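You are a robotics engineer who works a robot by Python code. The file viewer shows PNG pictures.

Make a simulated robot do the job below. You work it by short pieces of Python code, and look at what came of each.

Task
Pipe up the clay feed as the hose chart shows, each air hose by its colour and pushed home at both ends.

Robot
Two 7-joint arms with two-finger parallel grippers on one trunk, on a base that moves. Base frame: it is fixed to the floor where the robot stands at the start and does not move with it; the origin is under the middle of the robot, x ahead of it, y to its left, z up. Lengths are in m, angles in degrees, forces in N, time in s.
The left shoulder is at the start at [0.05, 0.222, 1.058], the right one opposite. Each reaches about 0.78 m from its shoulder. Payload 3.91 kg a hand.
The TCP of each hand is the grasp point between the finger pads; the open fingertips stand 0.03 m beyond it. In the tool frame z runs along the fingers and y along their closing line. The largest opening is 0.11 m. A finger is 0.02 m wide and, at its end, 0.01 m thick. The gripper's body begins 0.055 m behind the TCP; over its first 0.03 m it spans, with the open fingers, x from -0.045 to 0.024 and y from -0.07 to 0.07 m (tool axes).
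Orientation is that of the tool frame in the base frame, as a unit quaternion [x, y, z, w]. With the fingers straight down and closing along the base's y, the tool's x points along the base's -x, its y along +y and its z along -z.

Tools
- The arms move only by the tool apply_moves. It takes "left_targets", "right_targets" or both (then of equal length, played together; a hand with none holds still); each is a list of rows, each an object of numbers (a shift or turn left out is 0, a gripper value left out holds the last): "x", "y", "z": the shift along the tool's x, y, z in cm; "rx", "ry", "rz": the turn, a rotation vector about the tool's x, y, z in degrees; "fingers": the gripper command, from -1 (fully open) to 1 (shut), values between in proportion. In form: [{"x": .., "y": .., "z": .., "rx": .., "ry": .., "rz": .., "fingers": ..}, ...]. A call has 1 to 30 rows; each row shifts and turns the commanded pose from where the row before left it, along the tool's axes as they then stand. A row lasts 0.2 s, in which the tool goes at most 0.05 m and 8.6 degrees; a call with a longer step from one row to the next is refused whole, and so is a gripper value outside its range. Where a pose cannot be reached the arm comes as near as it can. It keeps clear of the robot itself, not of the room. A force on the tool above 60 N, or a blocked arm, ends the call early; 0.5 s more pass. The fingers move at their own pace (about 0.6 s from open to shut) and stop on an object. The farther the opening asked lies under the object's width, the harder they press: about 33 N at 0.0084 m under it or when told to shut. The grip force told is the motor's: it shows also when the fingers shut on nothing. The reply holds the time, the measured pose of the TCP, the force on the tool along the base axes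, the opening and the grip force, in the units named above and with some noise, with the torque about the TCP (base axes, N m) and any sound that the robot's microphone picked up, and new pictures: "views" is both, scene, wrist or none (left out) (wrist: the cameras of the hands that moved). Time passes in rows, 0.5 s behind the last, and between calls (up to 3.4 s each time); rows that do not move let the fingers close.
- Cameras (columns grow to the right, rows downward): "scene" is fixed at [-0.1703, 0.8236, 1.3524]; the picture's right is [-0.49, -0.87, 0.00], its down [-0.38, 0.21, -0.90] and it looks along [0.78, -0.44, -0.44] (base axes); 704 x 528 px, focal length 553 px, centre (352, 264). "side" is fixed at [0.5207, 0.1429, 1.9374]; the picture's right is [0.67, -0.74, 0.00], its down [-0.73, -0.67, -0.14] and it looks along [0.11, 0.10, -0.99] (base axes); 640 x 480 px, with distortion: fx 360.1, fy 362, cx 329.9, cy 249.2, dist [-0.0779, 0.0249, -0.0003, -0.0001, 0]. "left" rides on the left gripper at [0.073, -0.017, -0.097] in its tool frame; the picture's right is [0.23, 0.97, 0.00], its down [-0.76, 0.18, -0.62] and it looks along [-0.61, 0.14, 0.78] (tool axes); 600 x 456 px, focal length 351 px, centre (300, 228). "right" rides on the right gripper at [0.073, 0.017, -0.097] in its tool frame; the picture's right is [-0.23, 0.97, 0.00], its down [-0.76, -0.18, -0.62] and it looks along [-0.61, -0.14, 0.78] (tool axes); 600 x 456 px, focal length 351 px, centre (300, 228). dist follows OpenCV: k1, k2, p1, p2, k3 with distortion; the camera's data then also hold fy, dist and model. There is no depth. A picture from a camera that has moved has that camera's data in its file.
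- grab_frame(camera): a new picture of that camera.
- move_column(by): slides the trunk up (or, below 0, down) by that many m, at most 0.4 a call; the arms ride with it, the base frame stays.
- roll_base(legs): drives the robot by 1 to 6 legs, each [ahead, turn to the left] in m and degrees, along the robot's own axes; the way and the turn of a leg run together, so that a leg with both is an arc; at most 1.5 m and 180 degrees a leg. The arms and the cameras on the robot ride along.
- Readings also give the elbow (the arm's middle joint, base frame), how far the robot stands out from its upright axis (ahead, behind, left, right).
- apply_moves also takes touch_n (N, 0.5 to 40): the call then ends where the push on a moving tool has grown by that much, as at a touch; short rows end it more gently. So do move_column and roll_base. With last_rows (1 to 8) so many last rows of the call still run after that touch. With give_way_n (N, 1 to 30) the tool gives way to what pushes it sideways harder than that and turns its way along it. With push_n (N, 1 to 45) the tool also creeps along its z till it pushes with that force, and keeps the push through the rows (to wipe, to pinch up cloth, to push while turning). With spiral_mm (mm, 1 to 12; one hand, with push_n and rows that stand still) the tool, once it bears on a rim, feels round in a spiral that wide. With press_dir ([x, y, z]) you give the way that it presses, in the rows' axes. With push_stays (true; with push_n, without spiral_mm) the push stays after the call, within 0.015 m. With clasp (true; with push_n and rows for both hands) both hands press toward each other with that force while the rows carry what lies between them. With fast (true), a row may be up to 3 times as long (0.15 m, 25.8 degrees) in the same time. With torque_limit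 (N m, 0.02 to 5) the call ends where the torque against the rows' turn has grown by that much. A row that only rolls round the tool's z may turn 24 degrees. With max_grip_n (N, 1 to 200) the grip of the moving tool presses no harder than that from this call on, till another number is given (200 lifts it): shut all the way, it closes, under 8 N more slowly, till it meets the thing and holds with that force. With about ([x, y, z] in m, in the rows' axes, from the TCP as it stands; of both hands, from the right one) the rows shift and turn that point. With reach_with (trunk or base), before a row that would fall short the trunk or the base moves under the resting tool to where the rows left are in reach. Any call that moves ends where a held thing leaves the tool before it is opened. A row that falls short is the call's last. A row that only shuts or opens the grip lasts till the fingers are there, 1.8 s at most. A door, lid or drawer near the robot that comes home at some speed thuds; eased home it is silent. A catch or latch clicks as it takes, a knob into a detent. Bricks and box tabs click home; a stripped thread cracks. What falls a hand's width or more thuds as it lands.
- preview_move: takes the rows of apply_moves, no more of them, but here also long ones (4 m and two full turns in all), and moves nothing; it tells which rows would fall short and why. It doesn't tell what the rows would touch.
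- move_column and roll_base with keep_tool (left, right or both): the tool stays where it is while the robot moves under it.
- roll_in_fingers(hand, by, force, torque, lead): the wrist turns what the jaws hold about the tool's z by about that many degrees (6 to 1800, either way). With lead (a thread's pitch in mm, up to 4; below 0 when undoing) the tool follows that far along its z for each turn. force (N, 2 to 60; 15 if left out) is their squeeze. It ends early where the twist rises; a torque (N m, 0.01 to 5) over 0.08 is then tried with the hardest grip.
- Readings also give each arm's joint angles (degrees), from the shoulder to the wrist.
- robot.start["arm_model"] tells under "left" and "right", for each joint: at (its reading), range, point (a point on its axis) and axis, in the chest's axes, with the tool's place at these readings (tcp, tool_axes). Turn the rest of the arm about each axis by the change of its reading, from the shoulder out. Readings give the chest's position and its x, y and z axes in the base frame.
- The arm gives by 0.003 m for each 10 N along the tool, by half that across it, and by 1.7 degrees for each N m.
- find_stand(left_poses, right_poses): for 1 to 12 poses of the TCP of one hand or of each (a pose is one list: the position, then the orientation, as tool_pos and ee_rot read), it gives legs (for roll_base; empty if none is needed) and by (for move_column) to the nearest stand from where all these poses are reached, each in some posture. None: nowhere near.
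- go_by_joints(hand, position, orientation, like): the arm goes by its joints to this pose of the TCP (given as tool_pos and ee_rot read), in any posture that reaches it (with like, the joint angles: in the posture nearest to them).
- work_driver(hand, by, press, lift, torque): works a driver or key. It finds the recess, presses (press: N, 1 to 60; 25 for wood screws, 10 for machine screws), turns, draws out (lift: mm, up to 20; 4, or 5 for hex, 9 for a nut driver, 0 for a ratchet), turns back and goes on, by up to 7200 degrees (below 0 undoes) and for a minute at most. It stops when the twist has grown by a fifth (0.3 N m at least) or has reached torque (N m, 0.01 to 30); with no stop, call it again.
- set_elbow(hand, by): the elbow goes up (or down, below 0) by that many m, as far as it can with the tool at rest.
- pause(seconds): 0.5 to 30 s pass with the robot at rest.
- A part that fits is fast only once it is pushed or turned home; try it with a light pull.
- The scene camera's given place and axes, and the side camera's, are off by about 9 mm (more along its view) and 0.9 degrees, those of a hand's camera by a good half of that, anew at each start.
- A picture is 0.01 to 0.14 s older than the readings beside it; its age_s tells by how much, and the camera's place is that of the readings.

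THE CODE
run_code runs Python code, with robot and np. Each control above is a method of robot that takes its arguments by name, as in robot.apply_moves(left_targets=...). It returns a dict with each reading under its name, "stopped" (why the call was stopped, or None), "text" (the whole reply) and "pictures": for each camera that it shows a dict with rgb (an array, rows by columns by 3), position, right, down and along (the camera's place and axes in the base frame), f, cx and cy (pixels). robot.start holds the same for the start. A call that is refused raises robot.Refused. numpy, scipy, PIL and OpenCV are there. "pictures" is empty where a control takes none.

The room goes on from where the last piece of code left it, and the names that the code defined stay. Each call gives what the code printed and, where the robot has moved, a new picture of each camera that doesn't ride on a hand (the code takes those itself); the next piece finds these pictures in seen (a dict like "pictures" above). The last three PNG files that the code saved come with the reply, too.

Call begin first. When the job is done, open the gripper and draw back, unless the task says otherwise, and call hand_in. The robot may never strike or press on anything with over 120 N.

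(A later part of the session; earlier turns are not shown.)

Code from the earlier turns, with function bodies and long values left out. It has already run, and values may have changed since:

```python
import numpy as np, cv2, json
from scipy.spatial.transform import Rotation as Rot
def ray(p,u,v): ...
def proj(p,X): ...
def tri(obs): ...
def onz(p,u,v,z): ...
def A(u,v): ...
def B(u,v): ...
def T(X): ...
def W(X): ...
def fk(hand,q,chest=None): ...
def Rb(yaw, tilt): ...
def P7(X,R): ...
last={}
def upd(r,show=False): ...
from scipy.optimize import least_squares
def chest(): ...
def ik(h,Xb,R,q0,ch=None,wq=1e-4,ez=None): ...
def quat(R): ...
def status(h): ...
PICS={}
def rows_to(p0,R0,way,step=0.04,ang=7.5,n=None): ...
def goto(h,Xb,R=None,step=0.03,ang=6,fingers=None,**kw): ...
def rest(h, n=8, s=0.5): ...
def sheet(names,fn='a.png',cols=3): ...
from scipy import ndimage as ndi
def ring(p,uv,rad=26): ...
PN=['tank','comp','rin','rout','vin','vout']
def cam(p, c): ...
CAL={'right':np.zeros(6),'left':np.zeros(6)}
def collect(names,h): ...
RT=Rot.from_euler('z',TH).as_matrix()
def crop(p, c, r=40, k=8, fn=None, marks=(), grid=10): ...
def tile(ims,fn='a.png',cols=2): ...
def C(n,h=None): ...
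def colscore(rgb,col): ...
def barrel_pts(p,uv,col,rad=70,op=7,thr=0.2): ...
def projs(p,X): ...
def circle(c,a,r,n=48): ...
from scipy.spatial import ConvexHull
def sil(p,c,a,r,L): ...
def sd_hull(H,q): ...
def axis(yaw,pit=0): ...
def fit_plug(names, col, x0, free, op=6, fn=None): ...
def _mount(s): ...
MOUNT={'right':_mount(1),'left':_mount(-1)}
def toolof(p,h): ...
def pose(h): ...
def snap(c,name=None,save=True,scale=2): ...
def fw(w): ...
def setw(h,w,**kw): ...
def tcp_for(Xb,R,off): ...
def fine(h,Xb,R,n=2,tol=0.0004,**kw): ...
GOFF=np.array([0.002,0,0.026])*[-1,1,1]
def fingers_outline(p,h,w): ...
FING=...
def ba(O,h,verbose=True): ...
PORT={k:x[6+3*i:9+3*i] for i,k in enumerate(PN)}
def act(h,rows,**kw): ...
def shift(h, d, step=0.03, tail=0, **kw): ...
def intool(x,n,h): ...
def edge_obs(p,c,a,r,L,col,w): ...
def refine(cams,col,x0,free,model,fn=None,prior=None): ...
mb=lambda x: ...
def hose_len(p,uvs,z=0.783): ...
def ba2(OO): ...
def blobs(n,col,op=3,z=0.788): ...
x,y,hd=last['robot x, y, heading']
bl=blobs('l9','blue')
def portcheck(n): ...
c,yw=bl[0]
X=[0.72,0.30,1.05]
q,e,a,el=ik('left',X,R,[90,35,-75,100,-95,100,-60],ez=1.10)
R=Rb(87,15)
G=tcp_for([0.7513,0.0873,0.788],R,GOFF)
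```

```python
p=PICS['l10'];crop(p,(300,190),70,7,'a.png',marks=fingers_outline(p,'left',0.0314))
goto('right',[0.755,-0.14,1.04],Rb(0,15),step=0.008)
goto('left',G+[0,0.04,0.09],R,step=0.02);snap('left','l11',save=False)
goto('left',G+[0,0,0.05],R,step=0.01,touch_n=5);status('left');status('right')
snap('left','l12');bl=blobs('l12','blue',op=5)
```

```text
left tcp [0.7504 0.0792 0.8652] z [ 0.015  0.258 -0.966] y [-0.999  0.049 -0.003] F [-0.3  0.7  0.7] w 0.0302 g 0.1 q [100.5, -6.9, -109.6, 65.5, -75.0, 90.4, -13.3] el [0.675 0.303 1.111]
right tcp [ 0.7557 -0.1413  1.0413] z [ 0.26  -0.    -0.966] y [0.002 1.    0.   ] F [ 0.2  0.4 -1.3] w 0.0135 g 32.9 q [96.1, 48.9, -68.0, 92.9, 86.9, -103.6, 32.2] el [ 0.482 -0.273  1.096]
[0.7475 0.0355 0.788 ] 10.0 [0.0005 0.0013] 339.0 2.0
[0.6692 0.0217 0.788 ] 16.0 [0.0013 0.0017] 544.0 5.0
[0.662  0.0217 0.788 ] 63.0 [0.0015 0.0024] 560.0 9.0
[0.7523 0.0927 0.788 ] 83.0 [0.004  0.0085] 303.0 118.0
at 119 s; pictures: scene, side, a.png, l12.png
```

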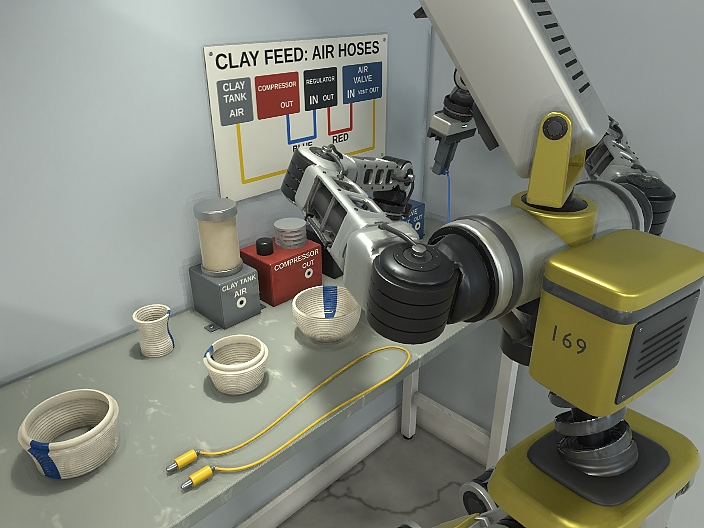

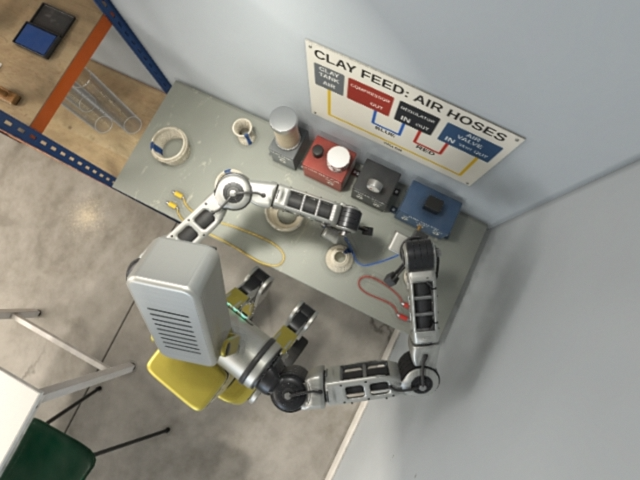

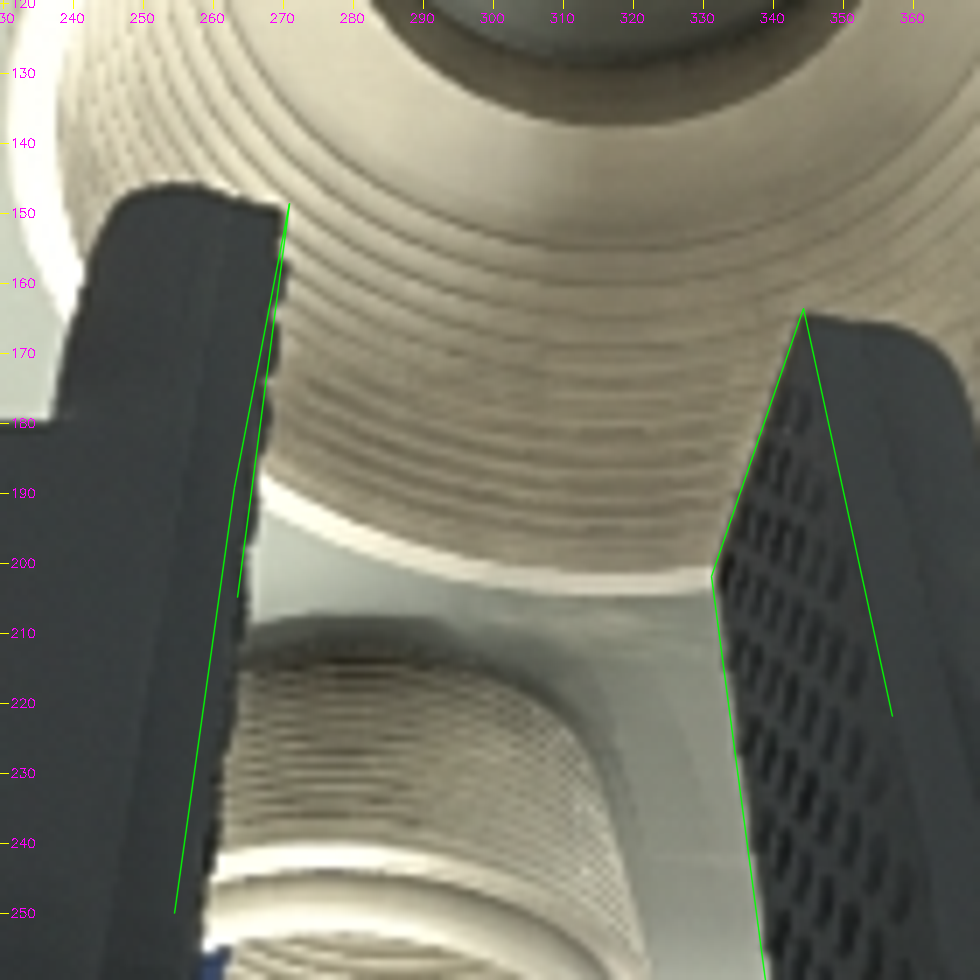

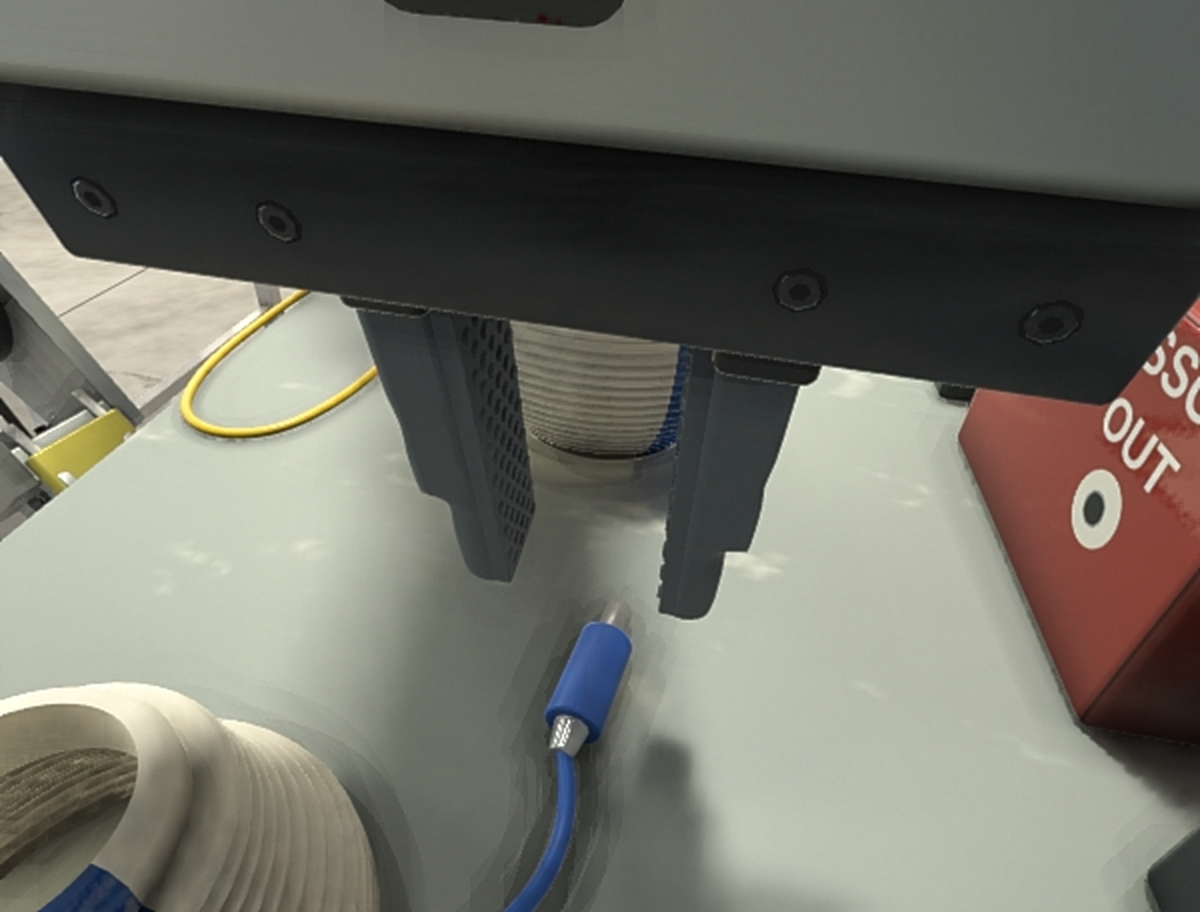

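```python
FING['left']=[((0.01,-0.015,0.03),(270.3,149.5)),((-0.01,0.015,0.03),(331.5,202)),((0.01,0.015,0.03),(344.5,164.3))]
PR=np.array([.01,.01,.001,20,3,.001,.001])
B1=refine([C(n) for n in['l11','l12']],'blue',[0.7523,0.0905,0.7878,82,0,0.0073,0.0265],[0,1,2,3,4],mb,'b.png',prior=PR)
R=Rb(B1[3],15);GOFF=np.array([-0.0015,0,0.026]);G=tcp_for([B1[0],B1[1],0.7878],R,GOFF);print(G)
goto('left',G+[0,0,0.018],R,step=0.008,touch_n=4);status('left')
snap('left','l13')
B1=refine([C(n) for n in['l11','l12','l13']],'blue',B1,[0,1,2,3,4],mb,'b.png',prior=PR)
```

```text
plug [ 0.7523  0.0895  0.7896 78.3499  0.7246  0.0073  0.0265] med 0.75 [63, 93]
[0.7507 0.0815 0.8125]
left tcp [0.7507 0.0829 0.8301] z [ 0.045  0.254 -0.966] y [-0.978  0.208  0.009] F [1.  1.1 0.5] w 0.0302 g 0.1 q [97.3, -6.5, -111.8, 67.6, -79.0, 86.5, -20.1] el [0.68  0.301 1.096]
plug [ 0.7526  0.0897  0.789  80.379  -2.2042  0.0073  0.0265] med 0.7 [64, 92, 100]
at 121 s; pictures: scene, side, l13.png, b.png
```

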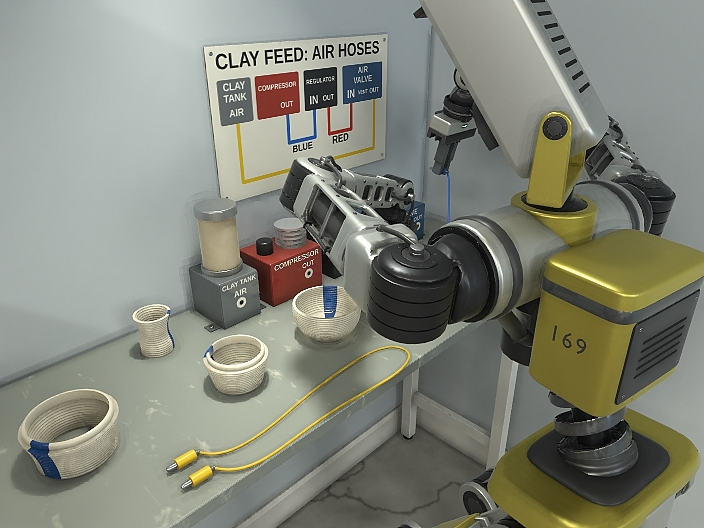

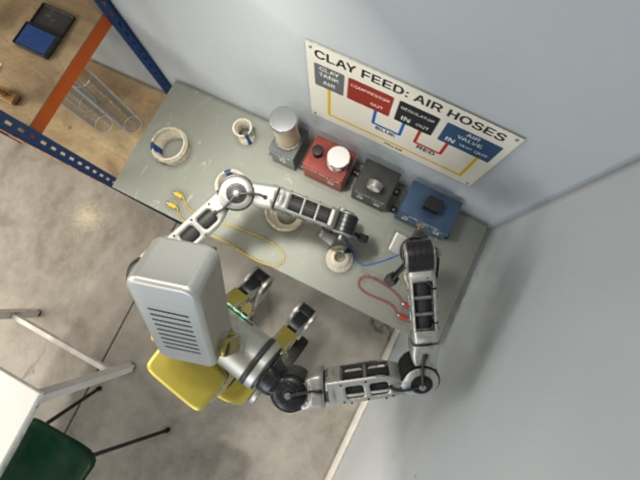

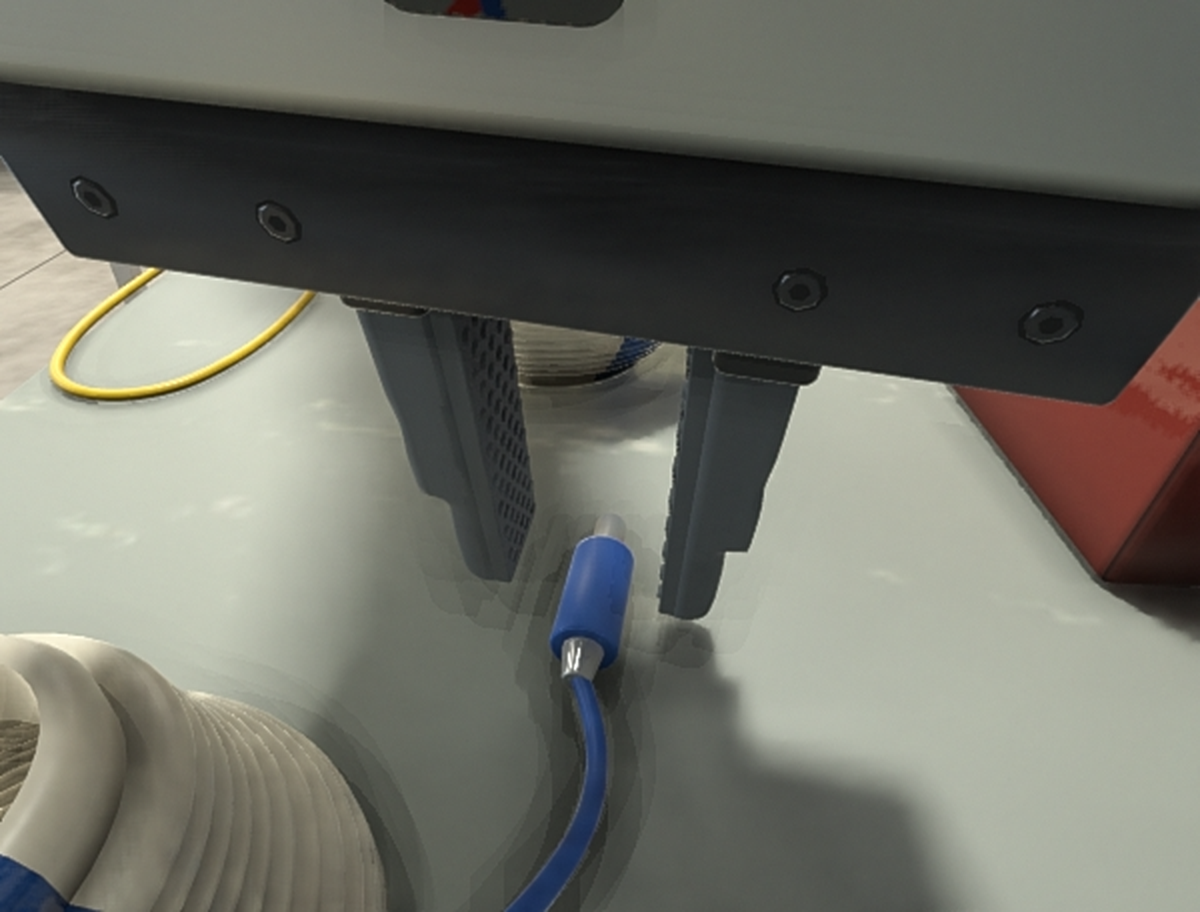

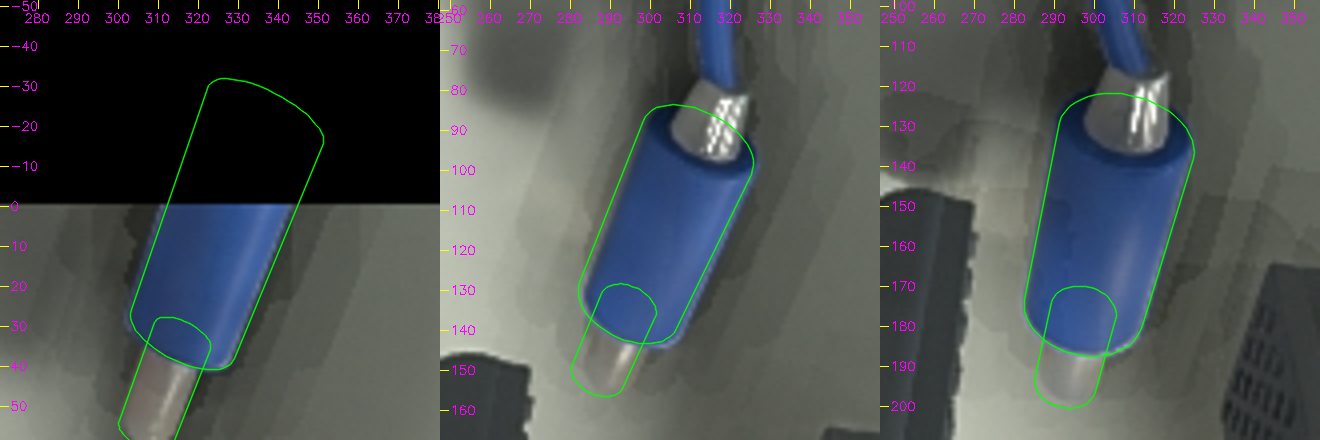

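```python
def down_and_grip(h,x,tilt,tag):
    R=Rb(x[3],tilt);G=tcp_for([x[0],x[1],0.7878],R,GOFF)
    goto(h,G+[0,0,0.005],R,step=0.004,touch_n=4);status(h)
    p,_=pose(h);d=G-T(p);d[2]=-0.010
    d[:2]*=0.8
    r=shift(h,[d[0],d[1],-0.002]);r=shift(h,[0,0,-0.008],step=0.0008,touch_n=2.5);status(h)
    shift(h,[0,0,0.0008]);snap(h,tag+'a',save=False)
    setw(h,0.019);act(h,[{'fingers':1.0}]);status(h);snap(h,tag+'b',save=False)
down_and_grip('left',B1,15,'l14')
shift('left',[0.01,0,0.05],step=0.01);status('left');snap('left','l15')
tile([crop(n,(300,185),55,5) for n in['l14a','l14b','l15']],'b.png',3)
```

```text
left tcp [0.75   0.0811 0.8162] z [ 0.048  0.259 -0.965] y [-0.986  0.168 -0.004] F [-1.  -0.8  0. ] w 0.0302 g 0.0 q [95.8, -7.5, -112.8, 66.1, -79.6, 85.6, -17.9] el [0.679 0.3   1.088]
STOPPED: stopped in row 7 (left hand): the force on the tool changed by as much as was asked; the commanded pose now lies on the row's line, as far along as the tool got
>> ["stopped in row 7 (left hand): the force on the tool changed by as much as was asked; the commanded pose now lies on the row's line, as far along as the tool got"]
left tcp [0.7516 0.0813 0.8133] z [ 0.047  0.259 -0.965] y [-0.986  0.167 -0.003] F [-0.  -1.1  0.4] w 0.0302 g 0.0 q [95.3, -7.5, -113.0, 65.7, -79.9, 85.2, -18.2] el [0.678 0.299 1.085]
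left tcp [0.7508 0.0815 0.8128] z [ 0.048  0.258 -0.965] y [-0.986  0.169 -0.004] F [-0.   0.2  0.6] w 0.0134 g 32.6 q [95.4, -7.4, -113.0, 65.8, -79.9, 85.3, -18.1] el [0.68  0.303 1.086]
left tcp [0.7629 0.0809 0.8645] z [ 0.048  0.26  -0.965] y [-0.986  0.169 -0.003] F [-0.3  0.4 -1.1] w 0.0133 g 33.0 q [100.1, -6.7, -109.7, 64.5, -77.3, 90.1, -21.0] el [0.679 0.303 1.11 ]
at 128 s; pictures: scene, side, l15.png, b.png
```

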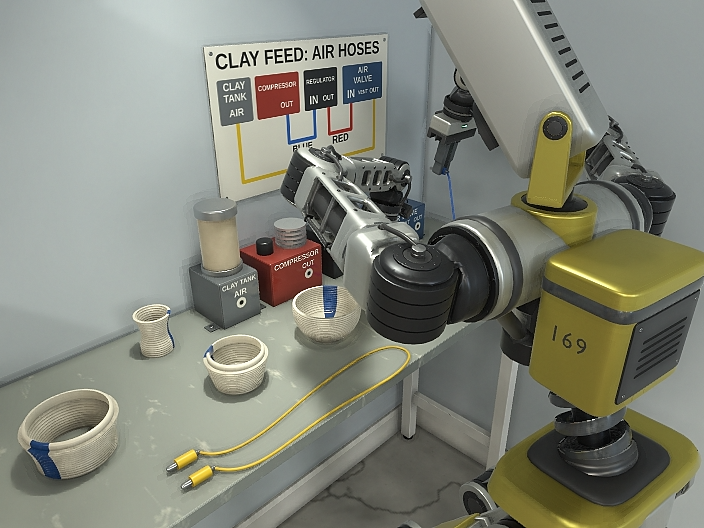

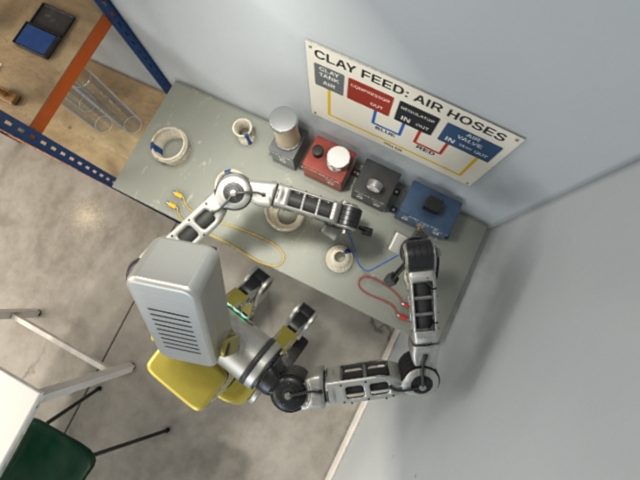

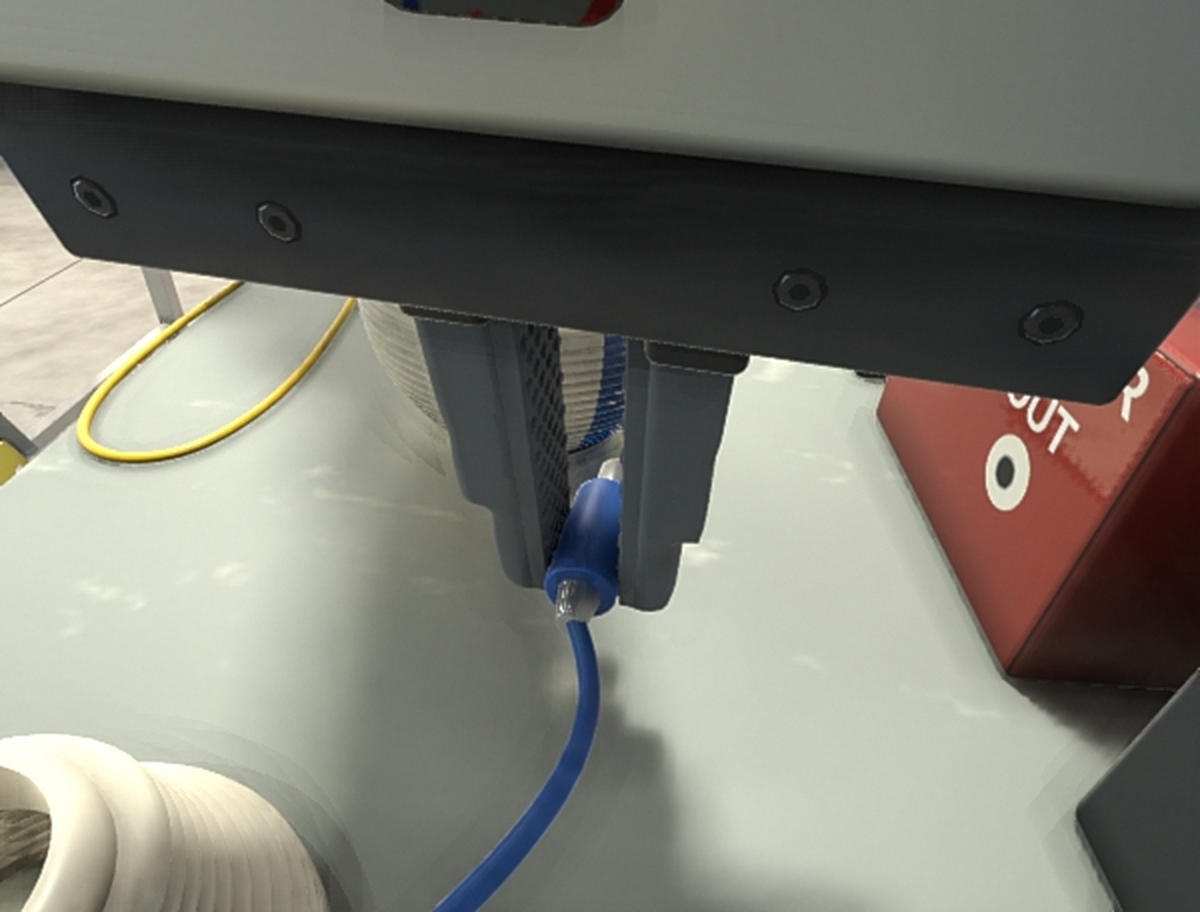

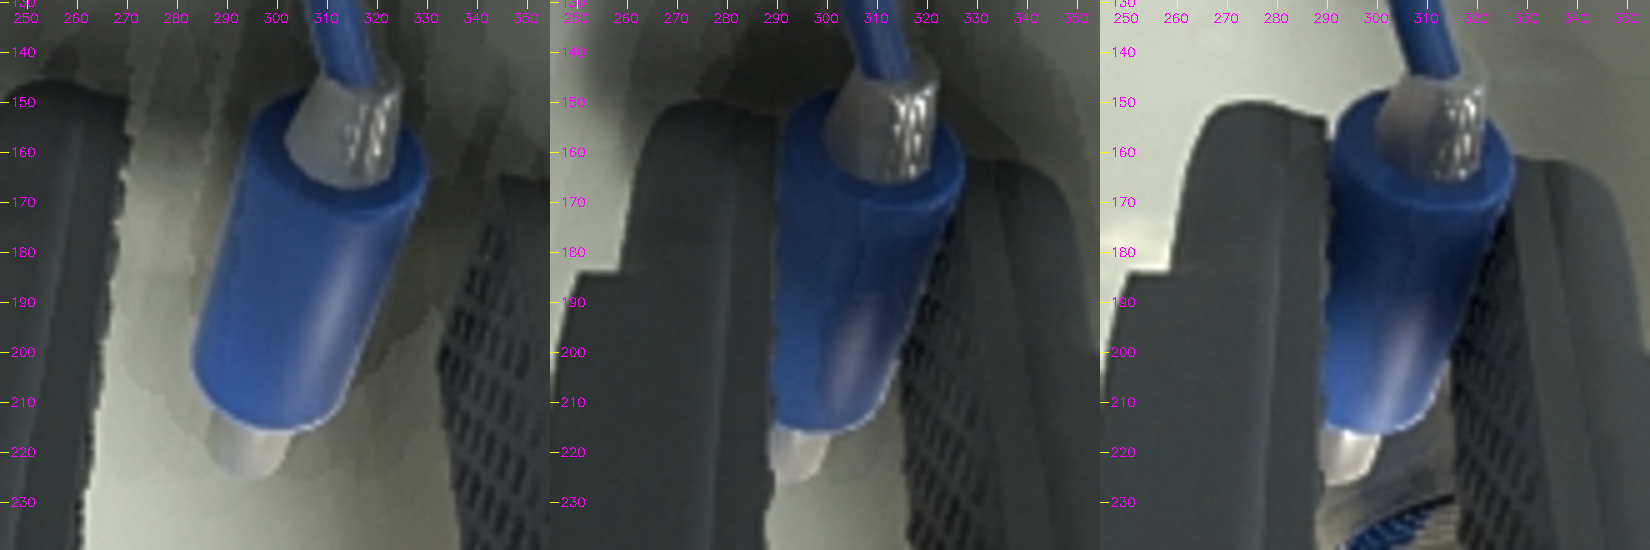

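```python
def toolcam(n,h):
    Rm=MOUNT[h][1];return cam(dict(position=MOUNT[h][0],right=Rm[:,0],down=Rm[:,1],along=Rm[:,2],f=351,cx=300,cy=228,rgb=PICS[n]['rgb']),CAL[h])
def mh(tilt):
    t=np.radians(tilt);a=np.array([-np.cos(t),0,np.sin(t)]);d=np.array([np.sin(t),0,np.cos(t)]);y=np.array([0,1.,0])
    return lambda x:(a*x[0]+y*x[1]+d*x[2],a*np.cos(np.radians(x[3]))*np.cos(np.radians(x[4]))+y*np.sin(np.radians(x[3]))-d*np.sin(np.radians(x[4])))
HELD={}
def inhand(n,h,col,tilt,fn=None,free=[0,1],depth=0.0247):
    x=refine([toolcam(n,h)],col,[0.008,0,depth,0,0,0.0074,0.0265],free,mh(tilt),fn);HELD[h]=mh(tilt)(x);print(h,HELD[h]);return x
inhand('r13','right','blue',15,free=[0,1,3]);inhand('l14a','left','blue',15,free=[0,1,3])
inhand('r17','right','blue',15,'a.png');inhand('l15','left','blue',15,'b.png')
def both(XL,RL,XR,RR,step=0.02,ang=5,**kw):
    pl,Rl=pose('left');pr,Rr=pose('right')
    n=max(len(rows_to(pl,Rl,[(W(XL),RL)],step,ang)),len(rows_to(pr,Rr,[(W(XR),RR)],step,ang)))
    a=rows_to(pl,Rl,[(W(XL),RL)],n=n);b=rows_to(pr,Rr,[(W(XR),RR)],n=n)
    for i in range(0,n,30):
        r=upd(robot.apply_moves(left_targets=a[i:i+30],right_targets=b[i:i+30],**kw))
        extra=[l for l in r['text'].split('\n') if not any(l.startswith(s) for s in('clock','left_','right_','trunk travel','robot x','stands','chest')) and 'joints allow' not in l]
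        if extra:print('>>',extra)
        if r['stopped']:break
    return r
both([0.79,0.13,0.96],Rb(60,15),[0.79,-0.12,1.02],Rb(0,15))
both([0.81,0.22,0.97],Rb(0,15),[0.815,-0.01,0.97],Rb(0,15));status('left');status('right')
snap('right','r18')
```

```text
plug [ 0.0078  0.0007  0.0247 -0.5633  0.      0.0074  0.0265] med 0.29 [113]
right (array([-0.0012,  0.0007,  0.0259]), array([-0.9659, -0.0098,  0.2588]))
plug [0.0069 0.001  0.0247 0.604  0.     0.0074 0.0265] med 0.35 [107]
left (array([-0.0003,  0.001 ,  0.0256]), array([-0.9659,  0.0105,  0.2588]))
plug [0.006  0.0004 0.0247 0.     0.     0.0074 0.0265] med 0.31 [83]
right (array([0.0006, 0.0004, 0.0254]), array([-0.9659,  0.    ,  0.2588]))
plug [ 0.0074 -0.0001  0.0247  0.      0.      0.0074  0.0265] med 0.3 [68]
left (array([-0.0008, -0.0001,  0.0258]), array([-0.9659,  0.    ,  0.2588]))
left tcp [0.8108 0.2193 0.9706] z [ 0.259 -0.002 -0.966] y [ 0.001  1.    -0.002] F [0.1 0.4 0.1] w 0.0134 g 32.5 q [111.1, 30.3, -101.6, 97.8, -86.8, 83.5, -102.8] el [0.674 0.497 1.163]
right tcp [ 0.8141 -0.0126  0.968 ] z [ 0.261 -0.002 -0.965] y [ 0.001  1.    -0.001] F [-0.4  0.2 -0.2] w 0.0135 g 33.2 q [89.5, 28.8, -73.8, 87.1, 77.6, -95.5, 45.2] el [ 0.562 -0.2    1.074]
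at 133 s; pictures: scene, side, a.png, b.png, r18.png
```

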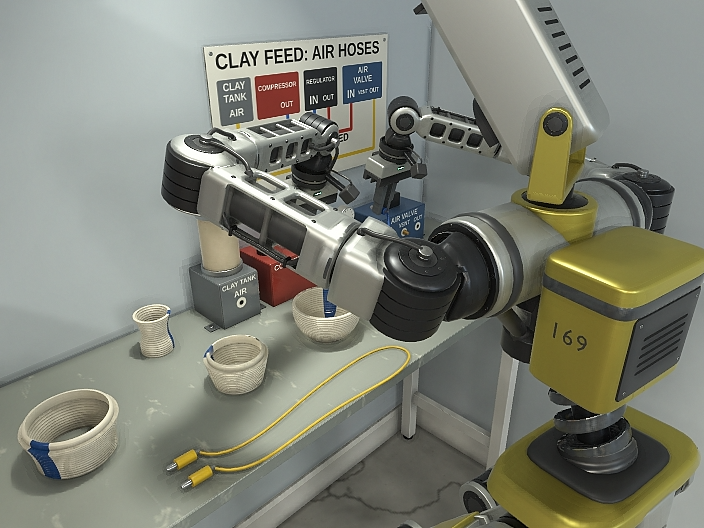

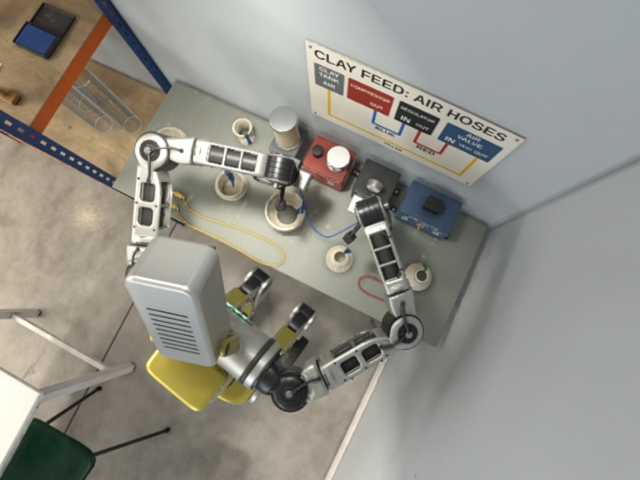

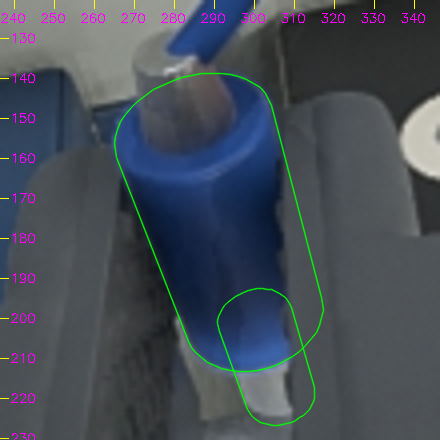

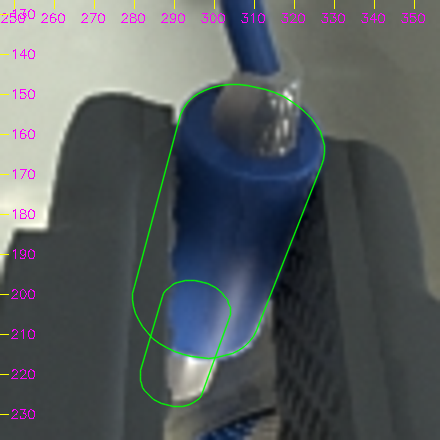

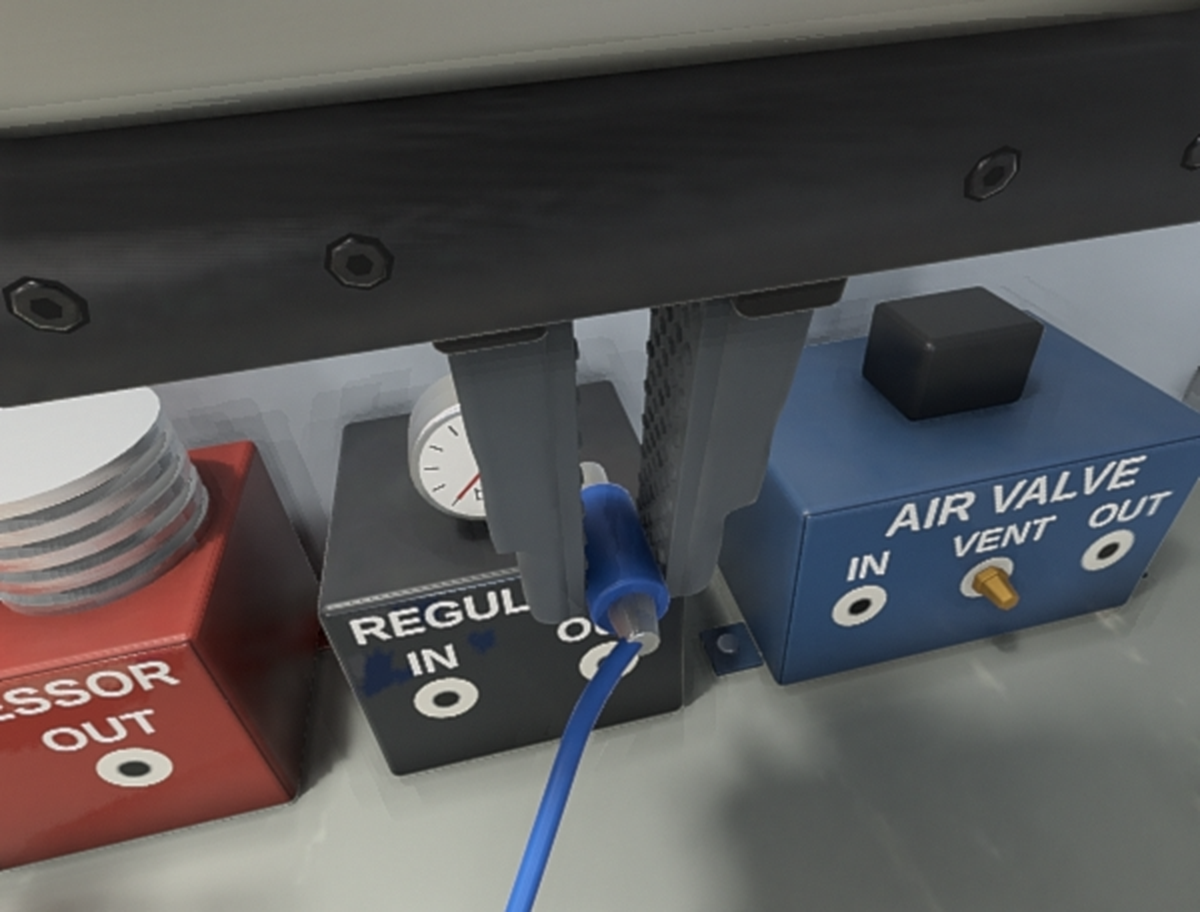

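```python
TIP=0.0285
def port_pose(h,k,gap,dz=0,dv=0):
    c,a=HELD[h];tilt=np.degrees(np.arcsin(a[2]));R=Rb(0.1,tilt)
    return tcp_for(T(PORT[k])+[-gap,dv,dz],R,c+a*TIP),R
def tip(h,pr=None):
    p,R=pr or pose(h);c,a=HELD[h];return T(p+R@(c+a*TIP)),RT.T@R@a
X,R=port_pose('right','rin',0.025)
both([0.805,0.225,0.94],Rb(-45,15),X+[0,0,0.04],R)
X,R=port_pose('right','rin',0.012);goto('right',X,R,step=0.01);upd(robot.pause(seconds=0.5));status('right');print(tip('right'),T(PORT['rin']))
snap('right','r19');snap('left','l16');portcheck('r19');portcheck('l16')
def overlay(n,h,k,r=45,kk=7):
    p=C(n);t,R=pose(h);c,a=HELD[h];c=t+R@c;a=R@a;ms=[]
    for cc,rr,L in[(c,0.0074,0.0265),(c+a*0.0205,0.004,0.014)]:
        q,H=sil(p,cc,a,rr,L);ms.append(q[list(H.vertices)+[H.vertices[0]]])
    ms+=[projs(p,circle(PORT[k],W([1,0,0]),0.011)),projs(p,circle(PORT[k],W([1,0,0]),0.0043))]
    return crop(p,proj(p,c+a*0.025),r,kk,marks=ms)
tile([overlay('r19','right','rin'),overlay('l16','right','rin')],'a.png')
```

```text
right tcp [0.8331 0.0391 0.8491] z [ 0.26   0.001 -0.966] y [-0.006  1.    -0.001] F [-0.4 -0.3  0.1] w 0.0135 g 33.3 q [78.2, 20.1, -79.7, 80.8, 66.8, -84.2, 48.2] el [ 0.579 -0.162  1.013]
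(array([0.8676, 0.0398, 0.8245]), array([1.    , 0.0063, 0.0012])) [0.8826 0.0413 0.8252]
comp [-0.61  0.4 ] mm [-0.   -0.33  0.16]
vin [-6.48  0.77] mm [-0.   -4.15 -0.22]
tank [-1.86 -1.7 ] mm [-0.   -0.36 -2.08]
rin [-1.45 -0.9 ] mm [ 0.   -2.68 -2.04]
at 137 s; pictures: scene, side, r19.png, l16.png, a.png
```

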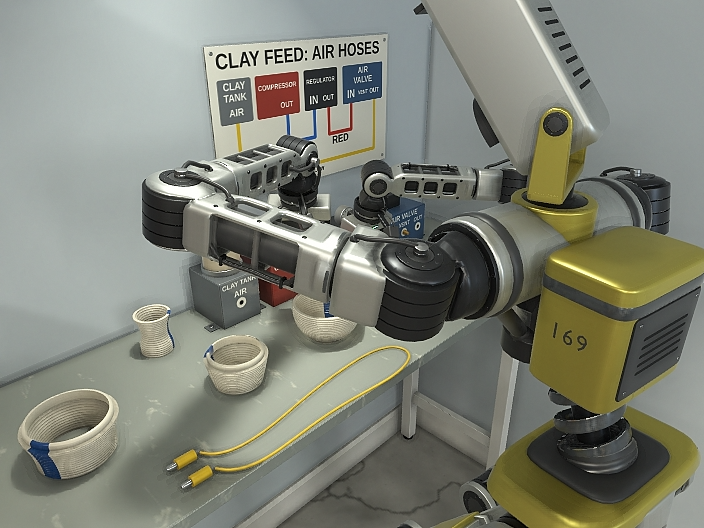

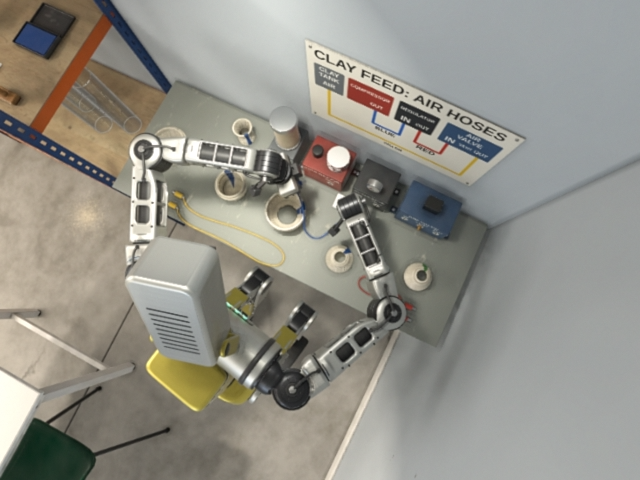

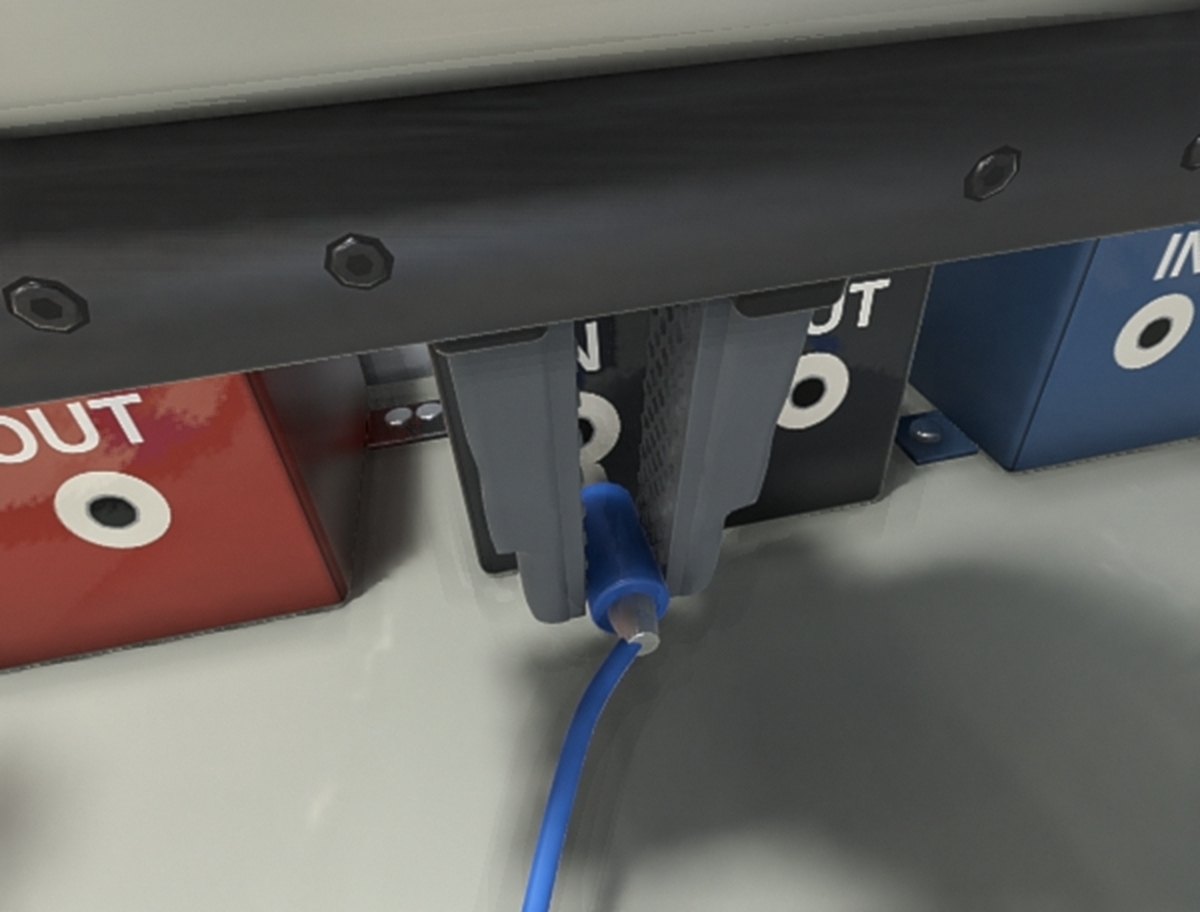

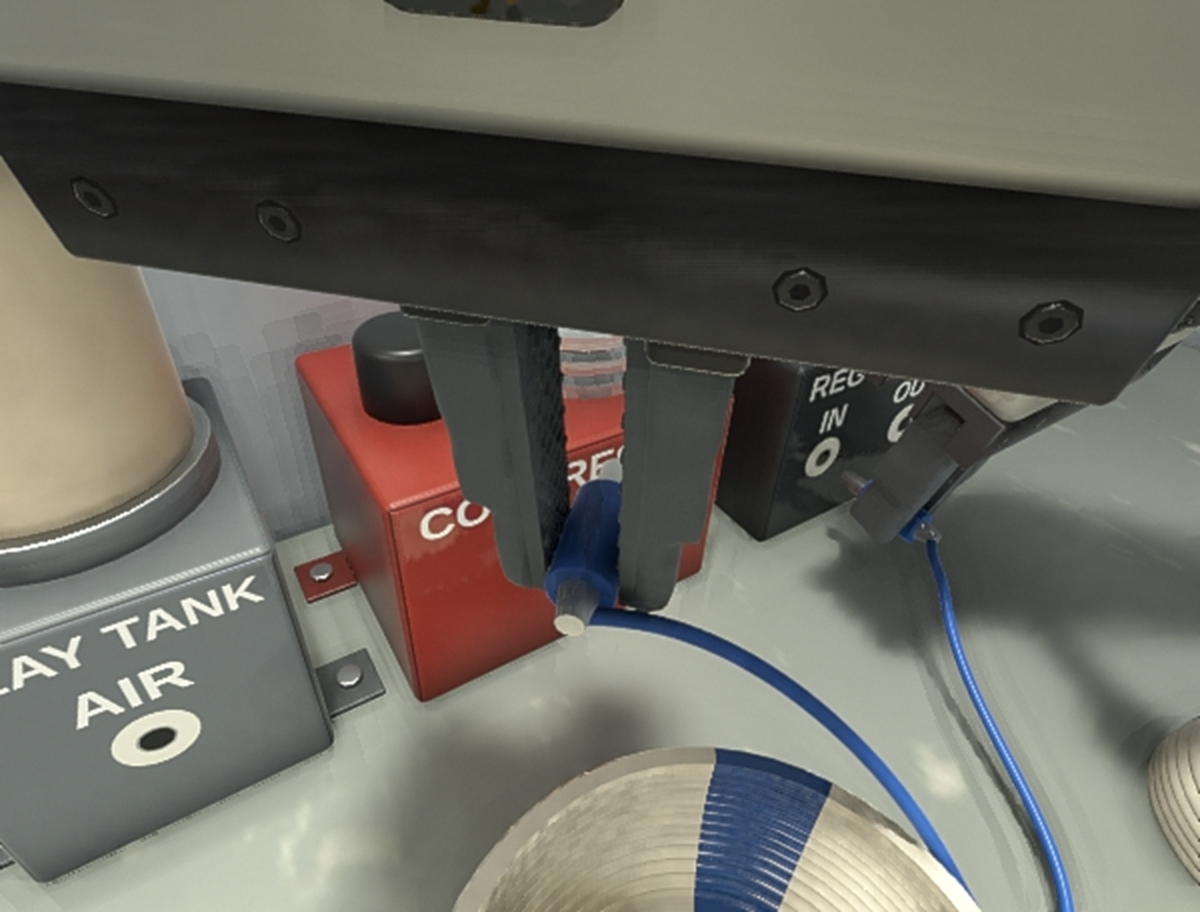

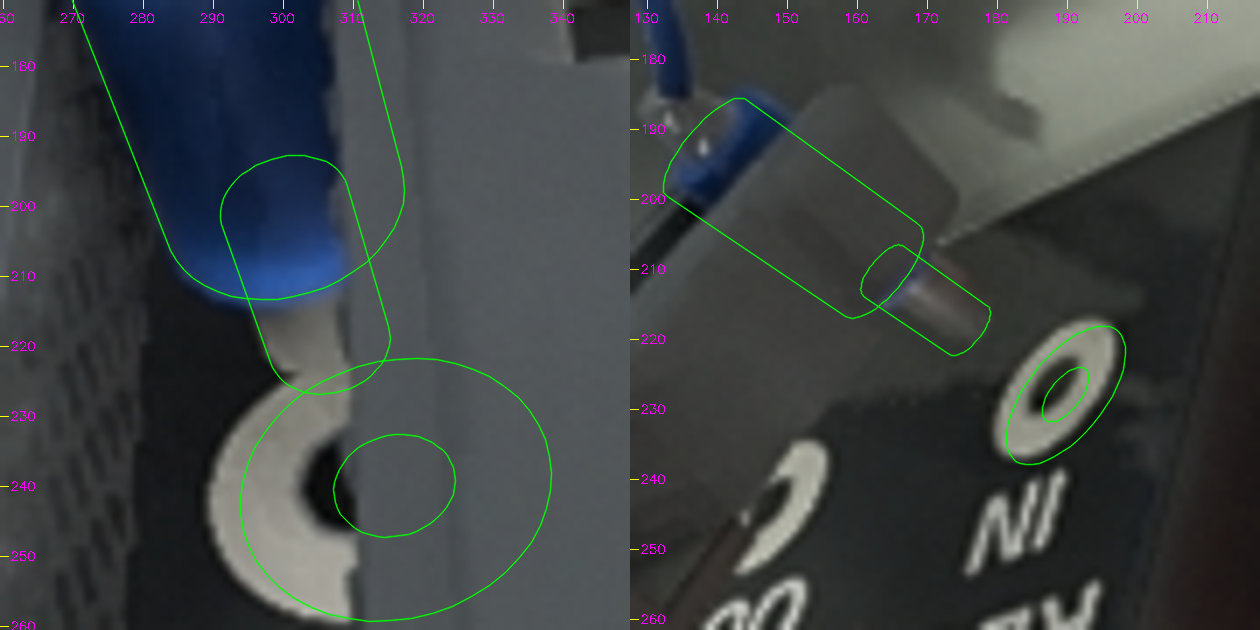

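```python
NRM=lambda:W([1,0,0])
def ring_edges(p,X,w):
    g=p['rgb'].astype(float).min(2);c=proj(p,X);out=[]
    if not(5<c[0]<595 and 5<c[1]<451) or (X-p['position'])@p['along']<0.03:return np.zeros((0,2))
    mid=projs(p,circle(X,NRM(),0.008,72));vals=ndi.map_coordinates(g,mid.T[::-1],order=1);top=np.percentile(vals,85)
    if top<110:return np.zeros((0,2))
    q=projs(p,circle(X,NRM(),0.011,72));tg=np.gradient(q,axis=0);N=np.c_[tg[:,1],-tg[:,0]];N/=np.linalg.norm(N,axis=1)[:,None];N*=np.sign(((q-c)*N).sum(1))[:,None]
    ks=np.arange(-w,w+.01,.25)
    for x,n in zip(q[:-1],N[:-1]):
        S=x+np.outer(ks,n)
        if S.min()<1 or S[:,0].max()>598 or S[:,1].max()>454:continue
        v=ndi.map_coordinates(g,S.T[::-1],order=1);lo=v[-3:].mean();hi=v.max()
        if hi<0.85*top or lo>0.68*hi:continue
        j=np.where(v>(hi+lo)/2)[0][-1]
        if j>=len(ks)-1:continue
        e=x+n*(ks[j]+.25*(v[j]-(hi+lo)/2)/(v[j]-v[j+1]))
        gr=np.array([ndi.map_coordinates(g,[[e[1]],[e[0]-.7]],order=1)[0]-ndi.map_coordinates(g,[[e[1]],[e[0]+.7]],order=1)[0],ndi.map_coordinates(g,[[e[1]-.7],[e[0]]],order=1)[0]-ndi.map_coordinates(g,[[e[1]+.7],[e[0]]],order=1)[0]])
        if gr@n>0.93*np.linalg.norm(gr):out.append(e)
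    return np.array(out).reshape(-1,2)
def ring_res(p,X,e):
    q=projs(p,circle(X,NRM(),0.011,72)[:-1]);return sd_hull(ConvexHull(q),e)
def relocate(names,apply=True,ctr='rin',ws=(8,5,3)):
    P0={k:PORT[k].copy() for k in PN};c0=P0[ctr]
    def tr(y,k):return c0+Rot.from_euler('z',y[3]/1000).apply(P0[k]-c0)+W(y[:3]/1000)
    y=np.zeros(4)
    for w in ws:
        obs=[(n,k,C(n),ring_edges(C(n),tr(y,k),w)) for n in names for k in PN];obs=[o for o in obs if len(o[3])>=14]
        f=lambda y:np.concatenate([ring_res(p,tr(y,k),e) for n,k,p,e in obs]+[y/np.array([2,2,1.5,3])])
        s=least_squares(f,y,loss='soft_l1',f_scale=0.5);y=s.x
    print('shift mm/mrad',y.round(2),'med',np.median(abs(s.fun)).round(2),[(n,k,len(e)) for n,k,p,e in obs])
    if apply:
        for k in PN:PORT[k]=tr(y,k)
    return y
for ns in(['r7'],['r17'],['l8'],['l9'],['l12','l15'],['l16'],['r18'],['r19']):relocate(ns,False)
relocate(['r19']);portcheck('r19');portcheck('l16');print(tip('right'),T(PORT['rin']))
tile([overlay('r19','right','rin'),overlay('l16','right','rin')],'a.png')
```

```text
shift mm/mrad [-0.25  0.35 -0.17 -0.04] med 0.2 [('r7', 'comp', 72), ('r7', 'rin', 72), ('r7', 'rout', 69), ('r7', 'vin', 72)]
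shift mm/mrad [-0.18  0.28 -0.32 -0.2 ] med 0.21 [('r17', 'rin', 72), ('r17', 'rout', 72), ('r17', 'vin', 72), ('r17', 'vout', 72)]
shift mm/mrad [-1.95 -0.58  0.26 -0.91] med 0.11 [('l8', 'tank', 72), ('l8', 'comp', 72), ('l8', 'rin', 72), ('l8', 'rout', 72), ('l8', 'vin', 69), ('l8', 'vout', 42)]
shift mm/mrad [-0.29 -1.14 -1.44 -1.46] med 0.12 [('l9', 'tank', 72), ('l9', 'comp', 72), ('l9', 'rin', 72), ('l9', 'rout', 70), ('l9', 'vin', 69), ('l9', 'vout', 44)]
shift mm/mrad [-1.26  0.74  0.    0.19] med 0.87 [('l12', 'comp', 72), ('l15', 'comp', 72)]
shift mm/mrad [-1.2  -0.96 -0.69  0.91] med 0.11 [('l16', 'tank', 72), ('l16', 'rin', 72), ('l16', 'rout', 42)]
shift mm/mrad [ 0.07 -0.61 -0.1   0.62] med 0.19 [('r18', 'comp', 72), ('r18', 'rin', 72), ('r18', 'rout', 42), ('r18', 'vin', 72), ('r18', 'vout', 72)]
shift mm/mrad [-1.88 -1.7   0.82 -0.73] med 0.2 [('r19', 'comp', 72), ('r19', 'rin', 25), ('r19', 'rout', 48), ('r19', 'vin', 65)]
shift mm/mrad [-1.88 -1.7   0.82 -0.73] med 0.2 [('r19', 'comp', 72), ('r19', 'rin', 25), ('r19', 'rout', 48), ('r19', 'vin', 65)]
comp [0.31 0.83] mm [ 0.   -0.08  0.47]
vin [-0.11  0.56] mm [0.   0.1  0.35]
tank [ 1.33 -1.61] mm [ 0.    0.94 -0.88]
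rin [ 1.5  -1.07] mm [ 0.    1.83 -0.6 ]
(array([0.8676, 0.0398, 0.8245]), array([1.    , 0.0063, 0.0012])) [0.8807 0.0396 0.826 ]
at 137 s; pictures: a.png
```

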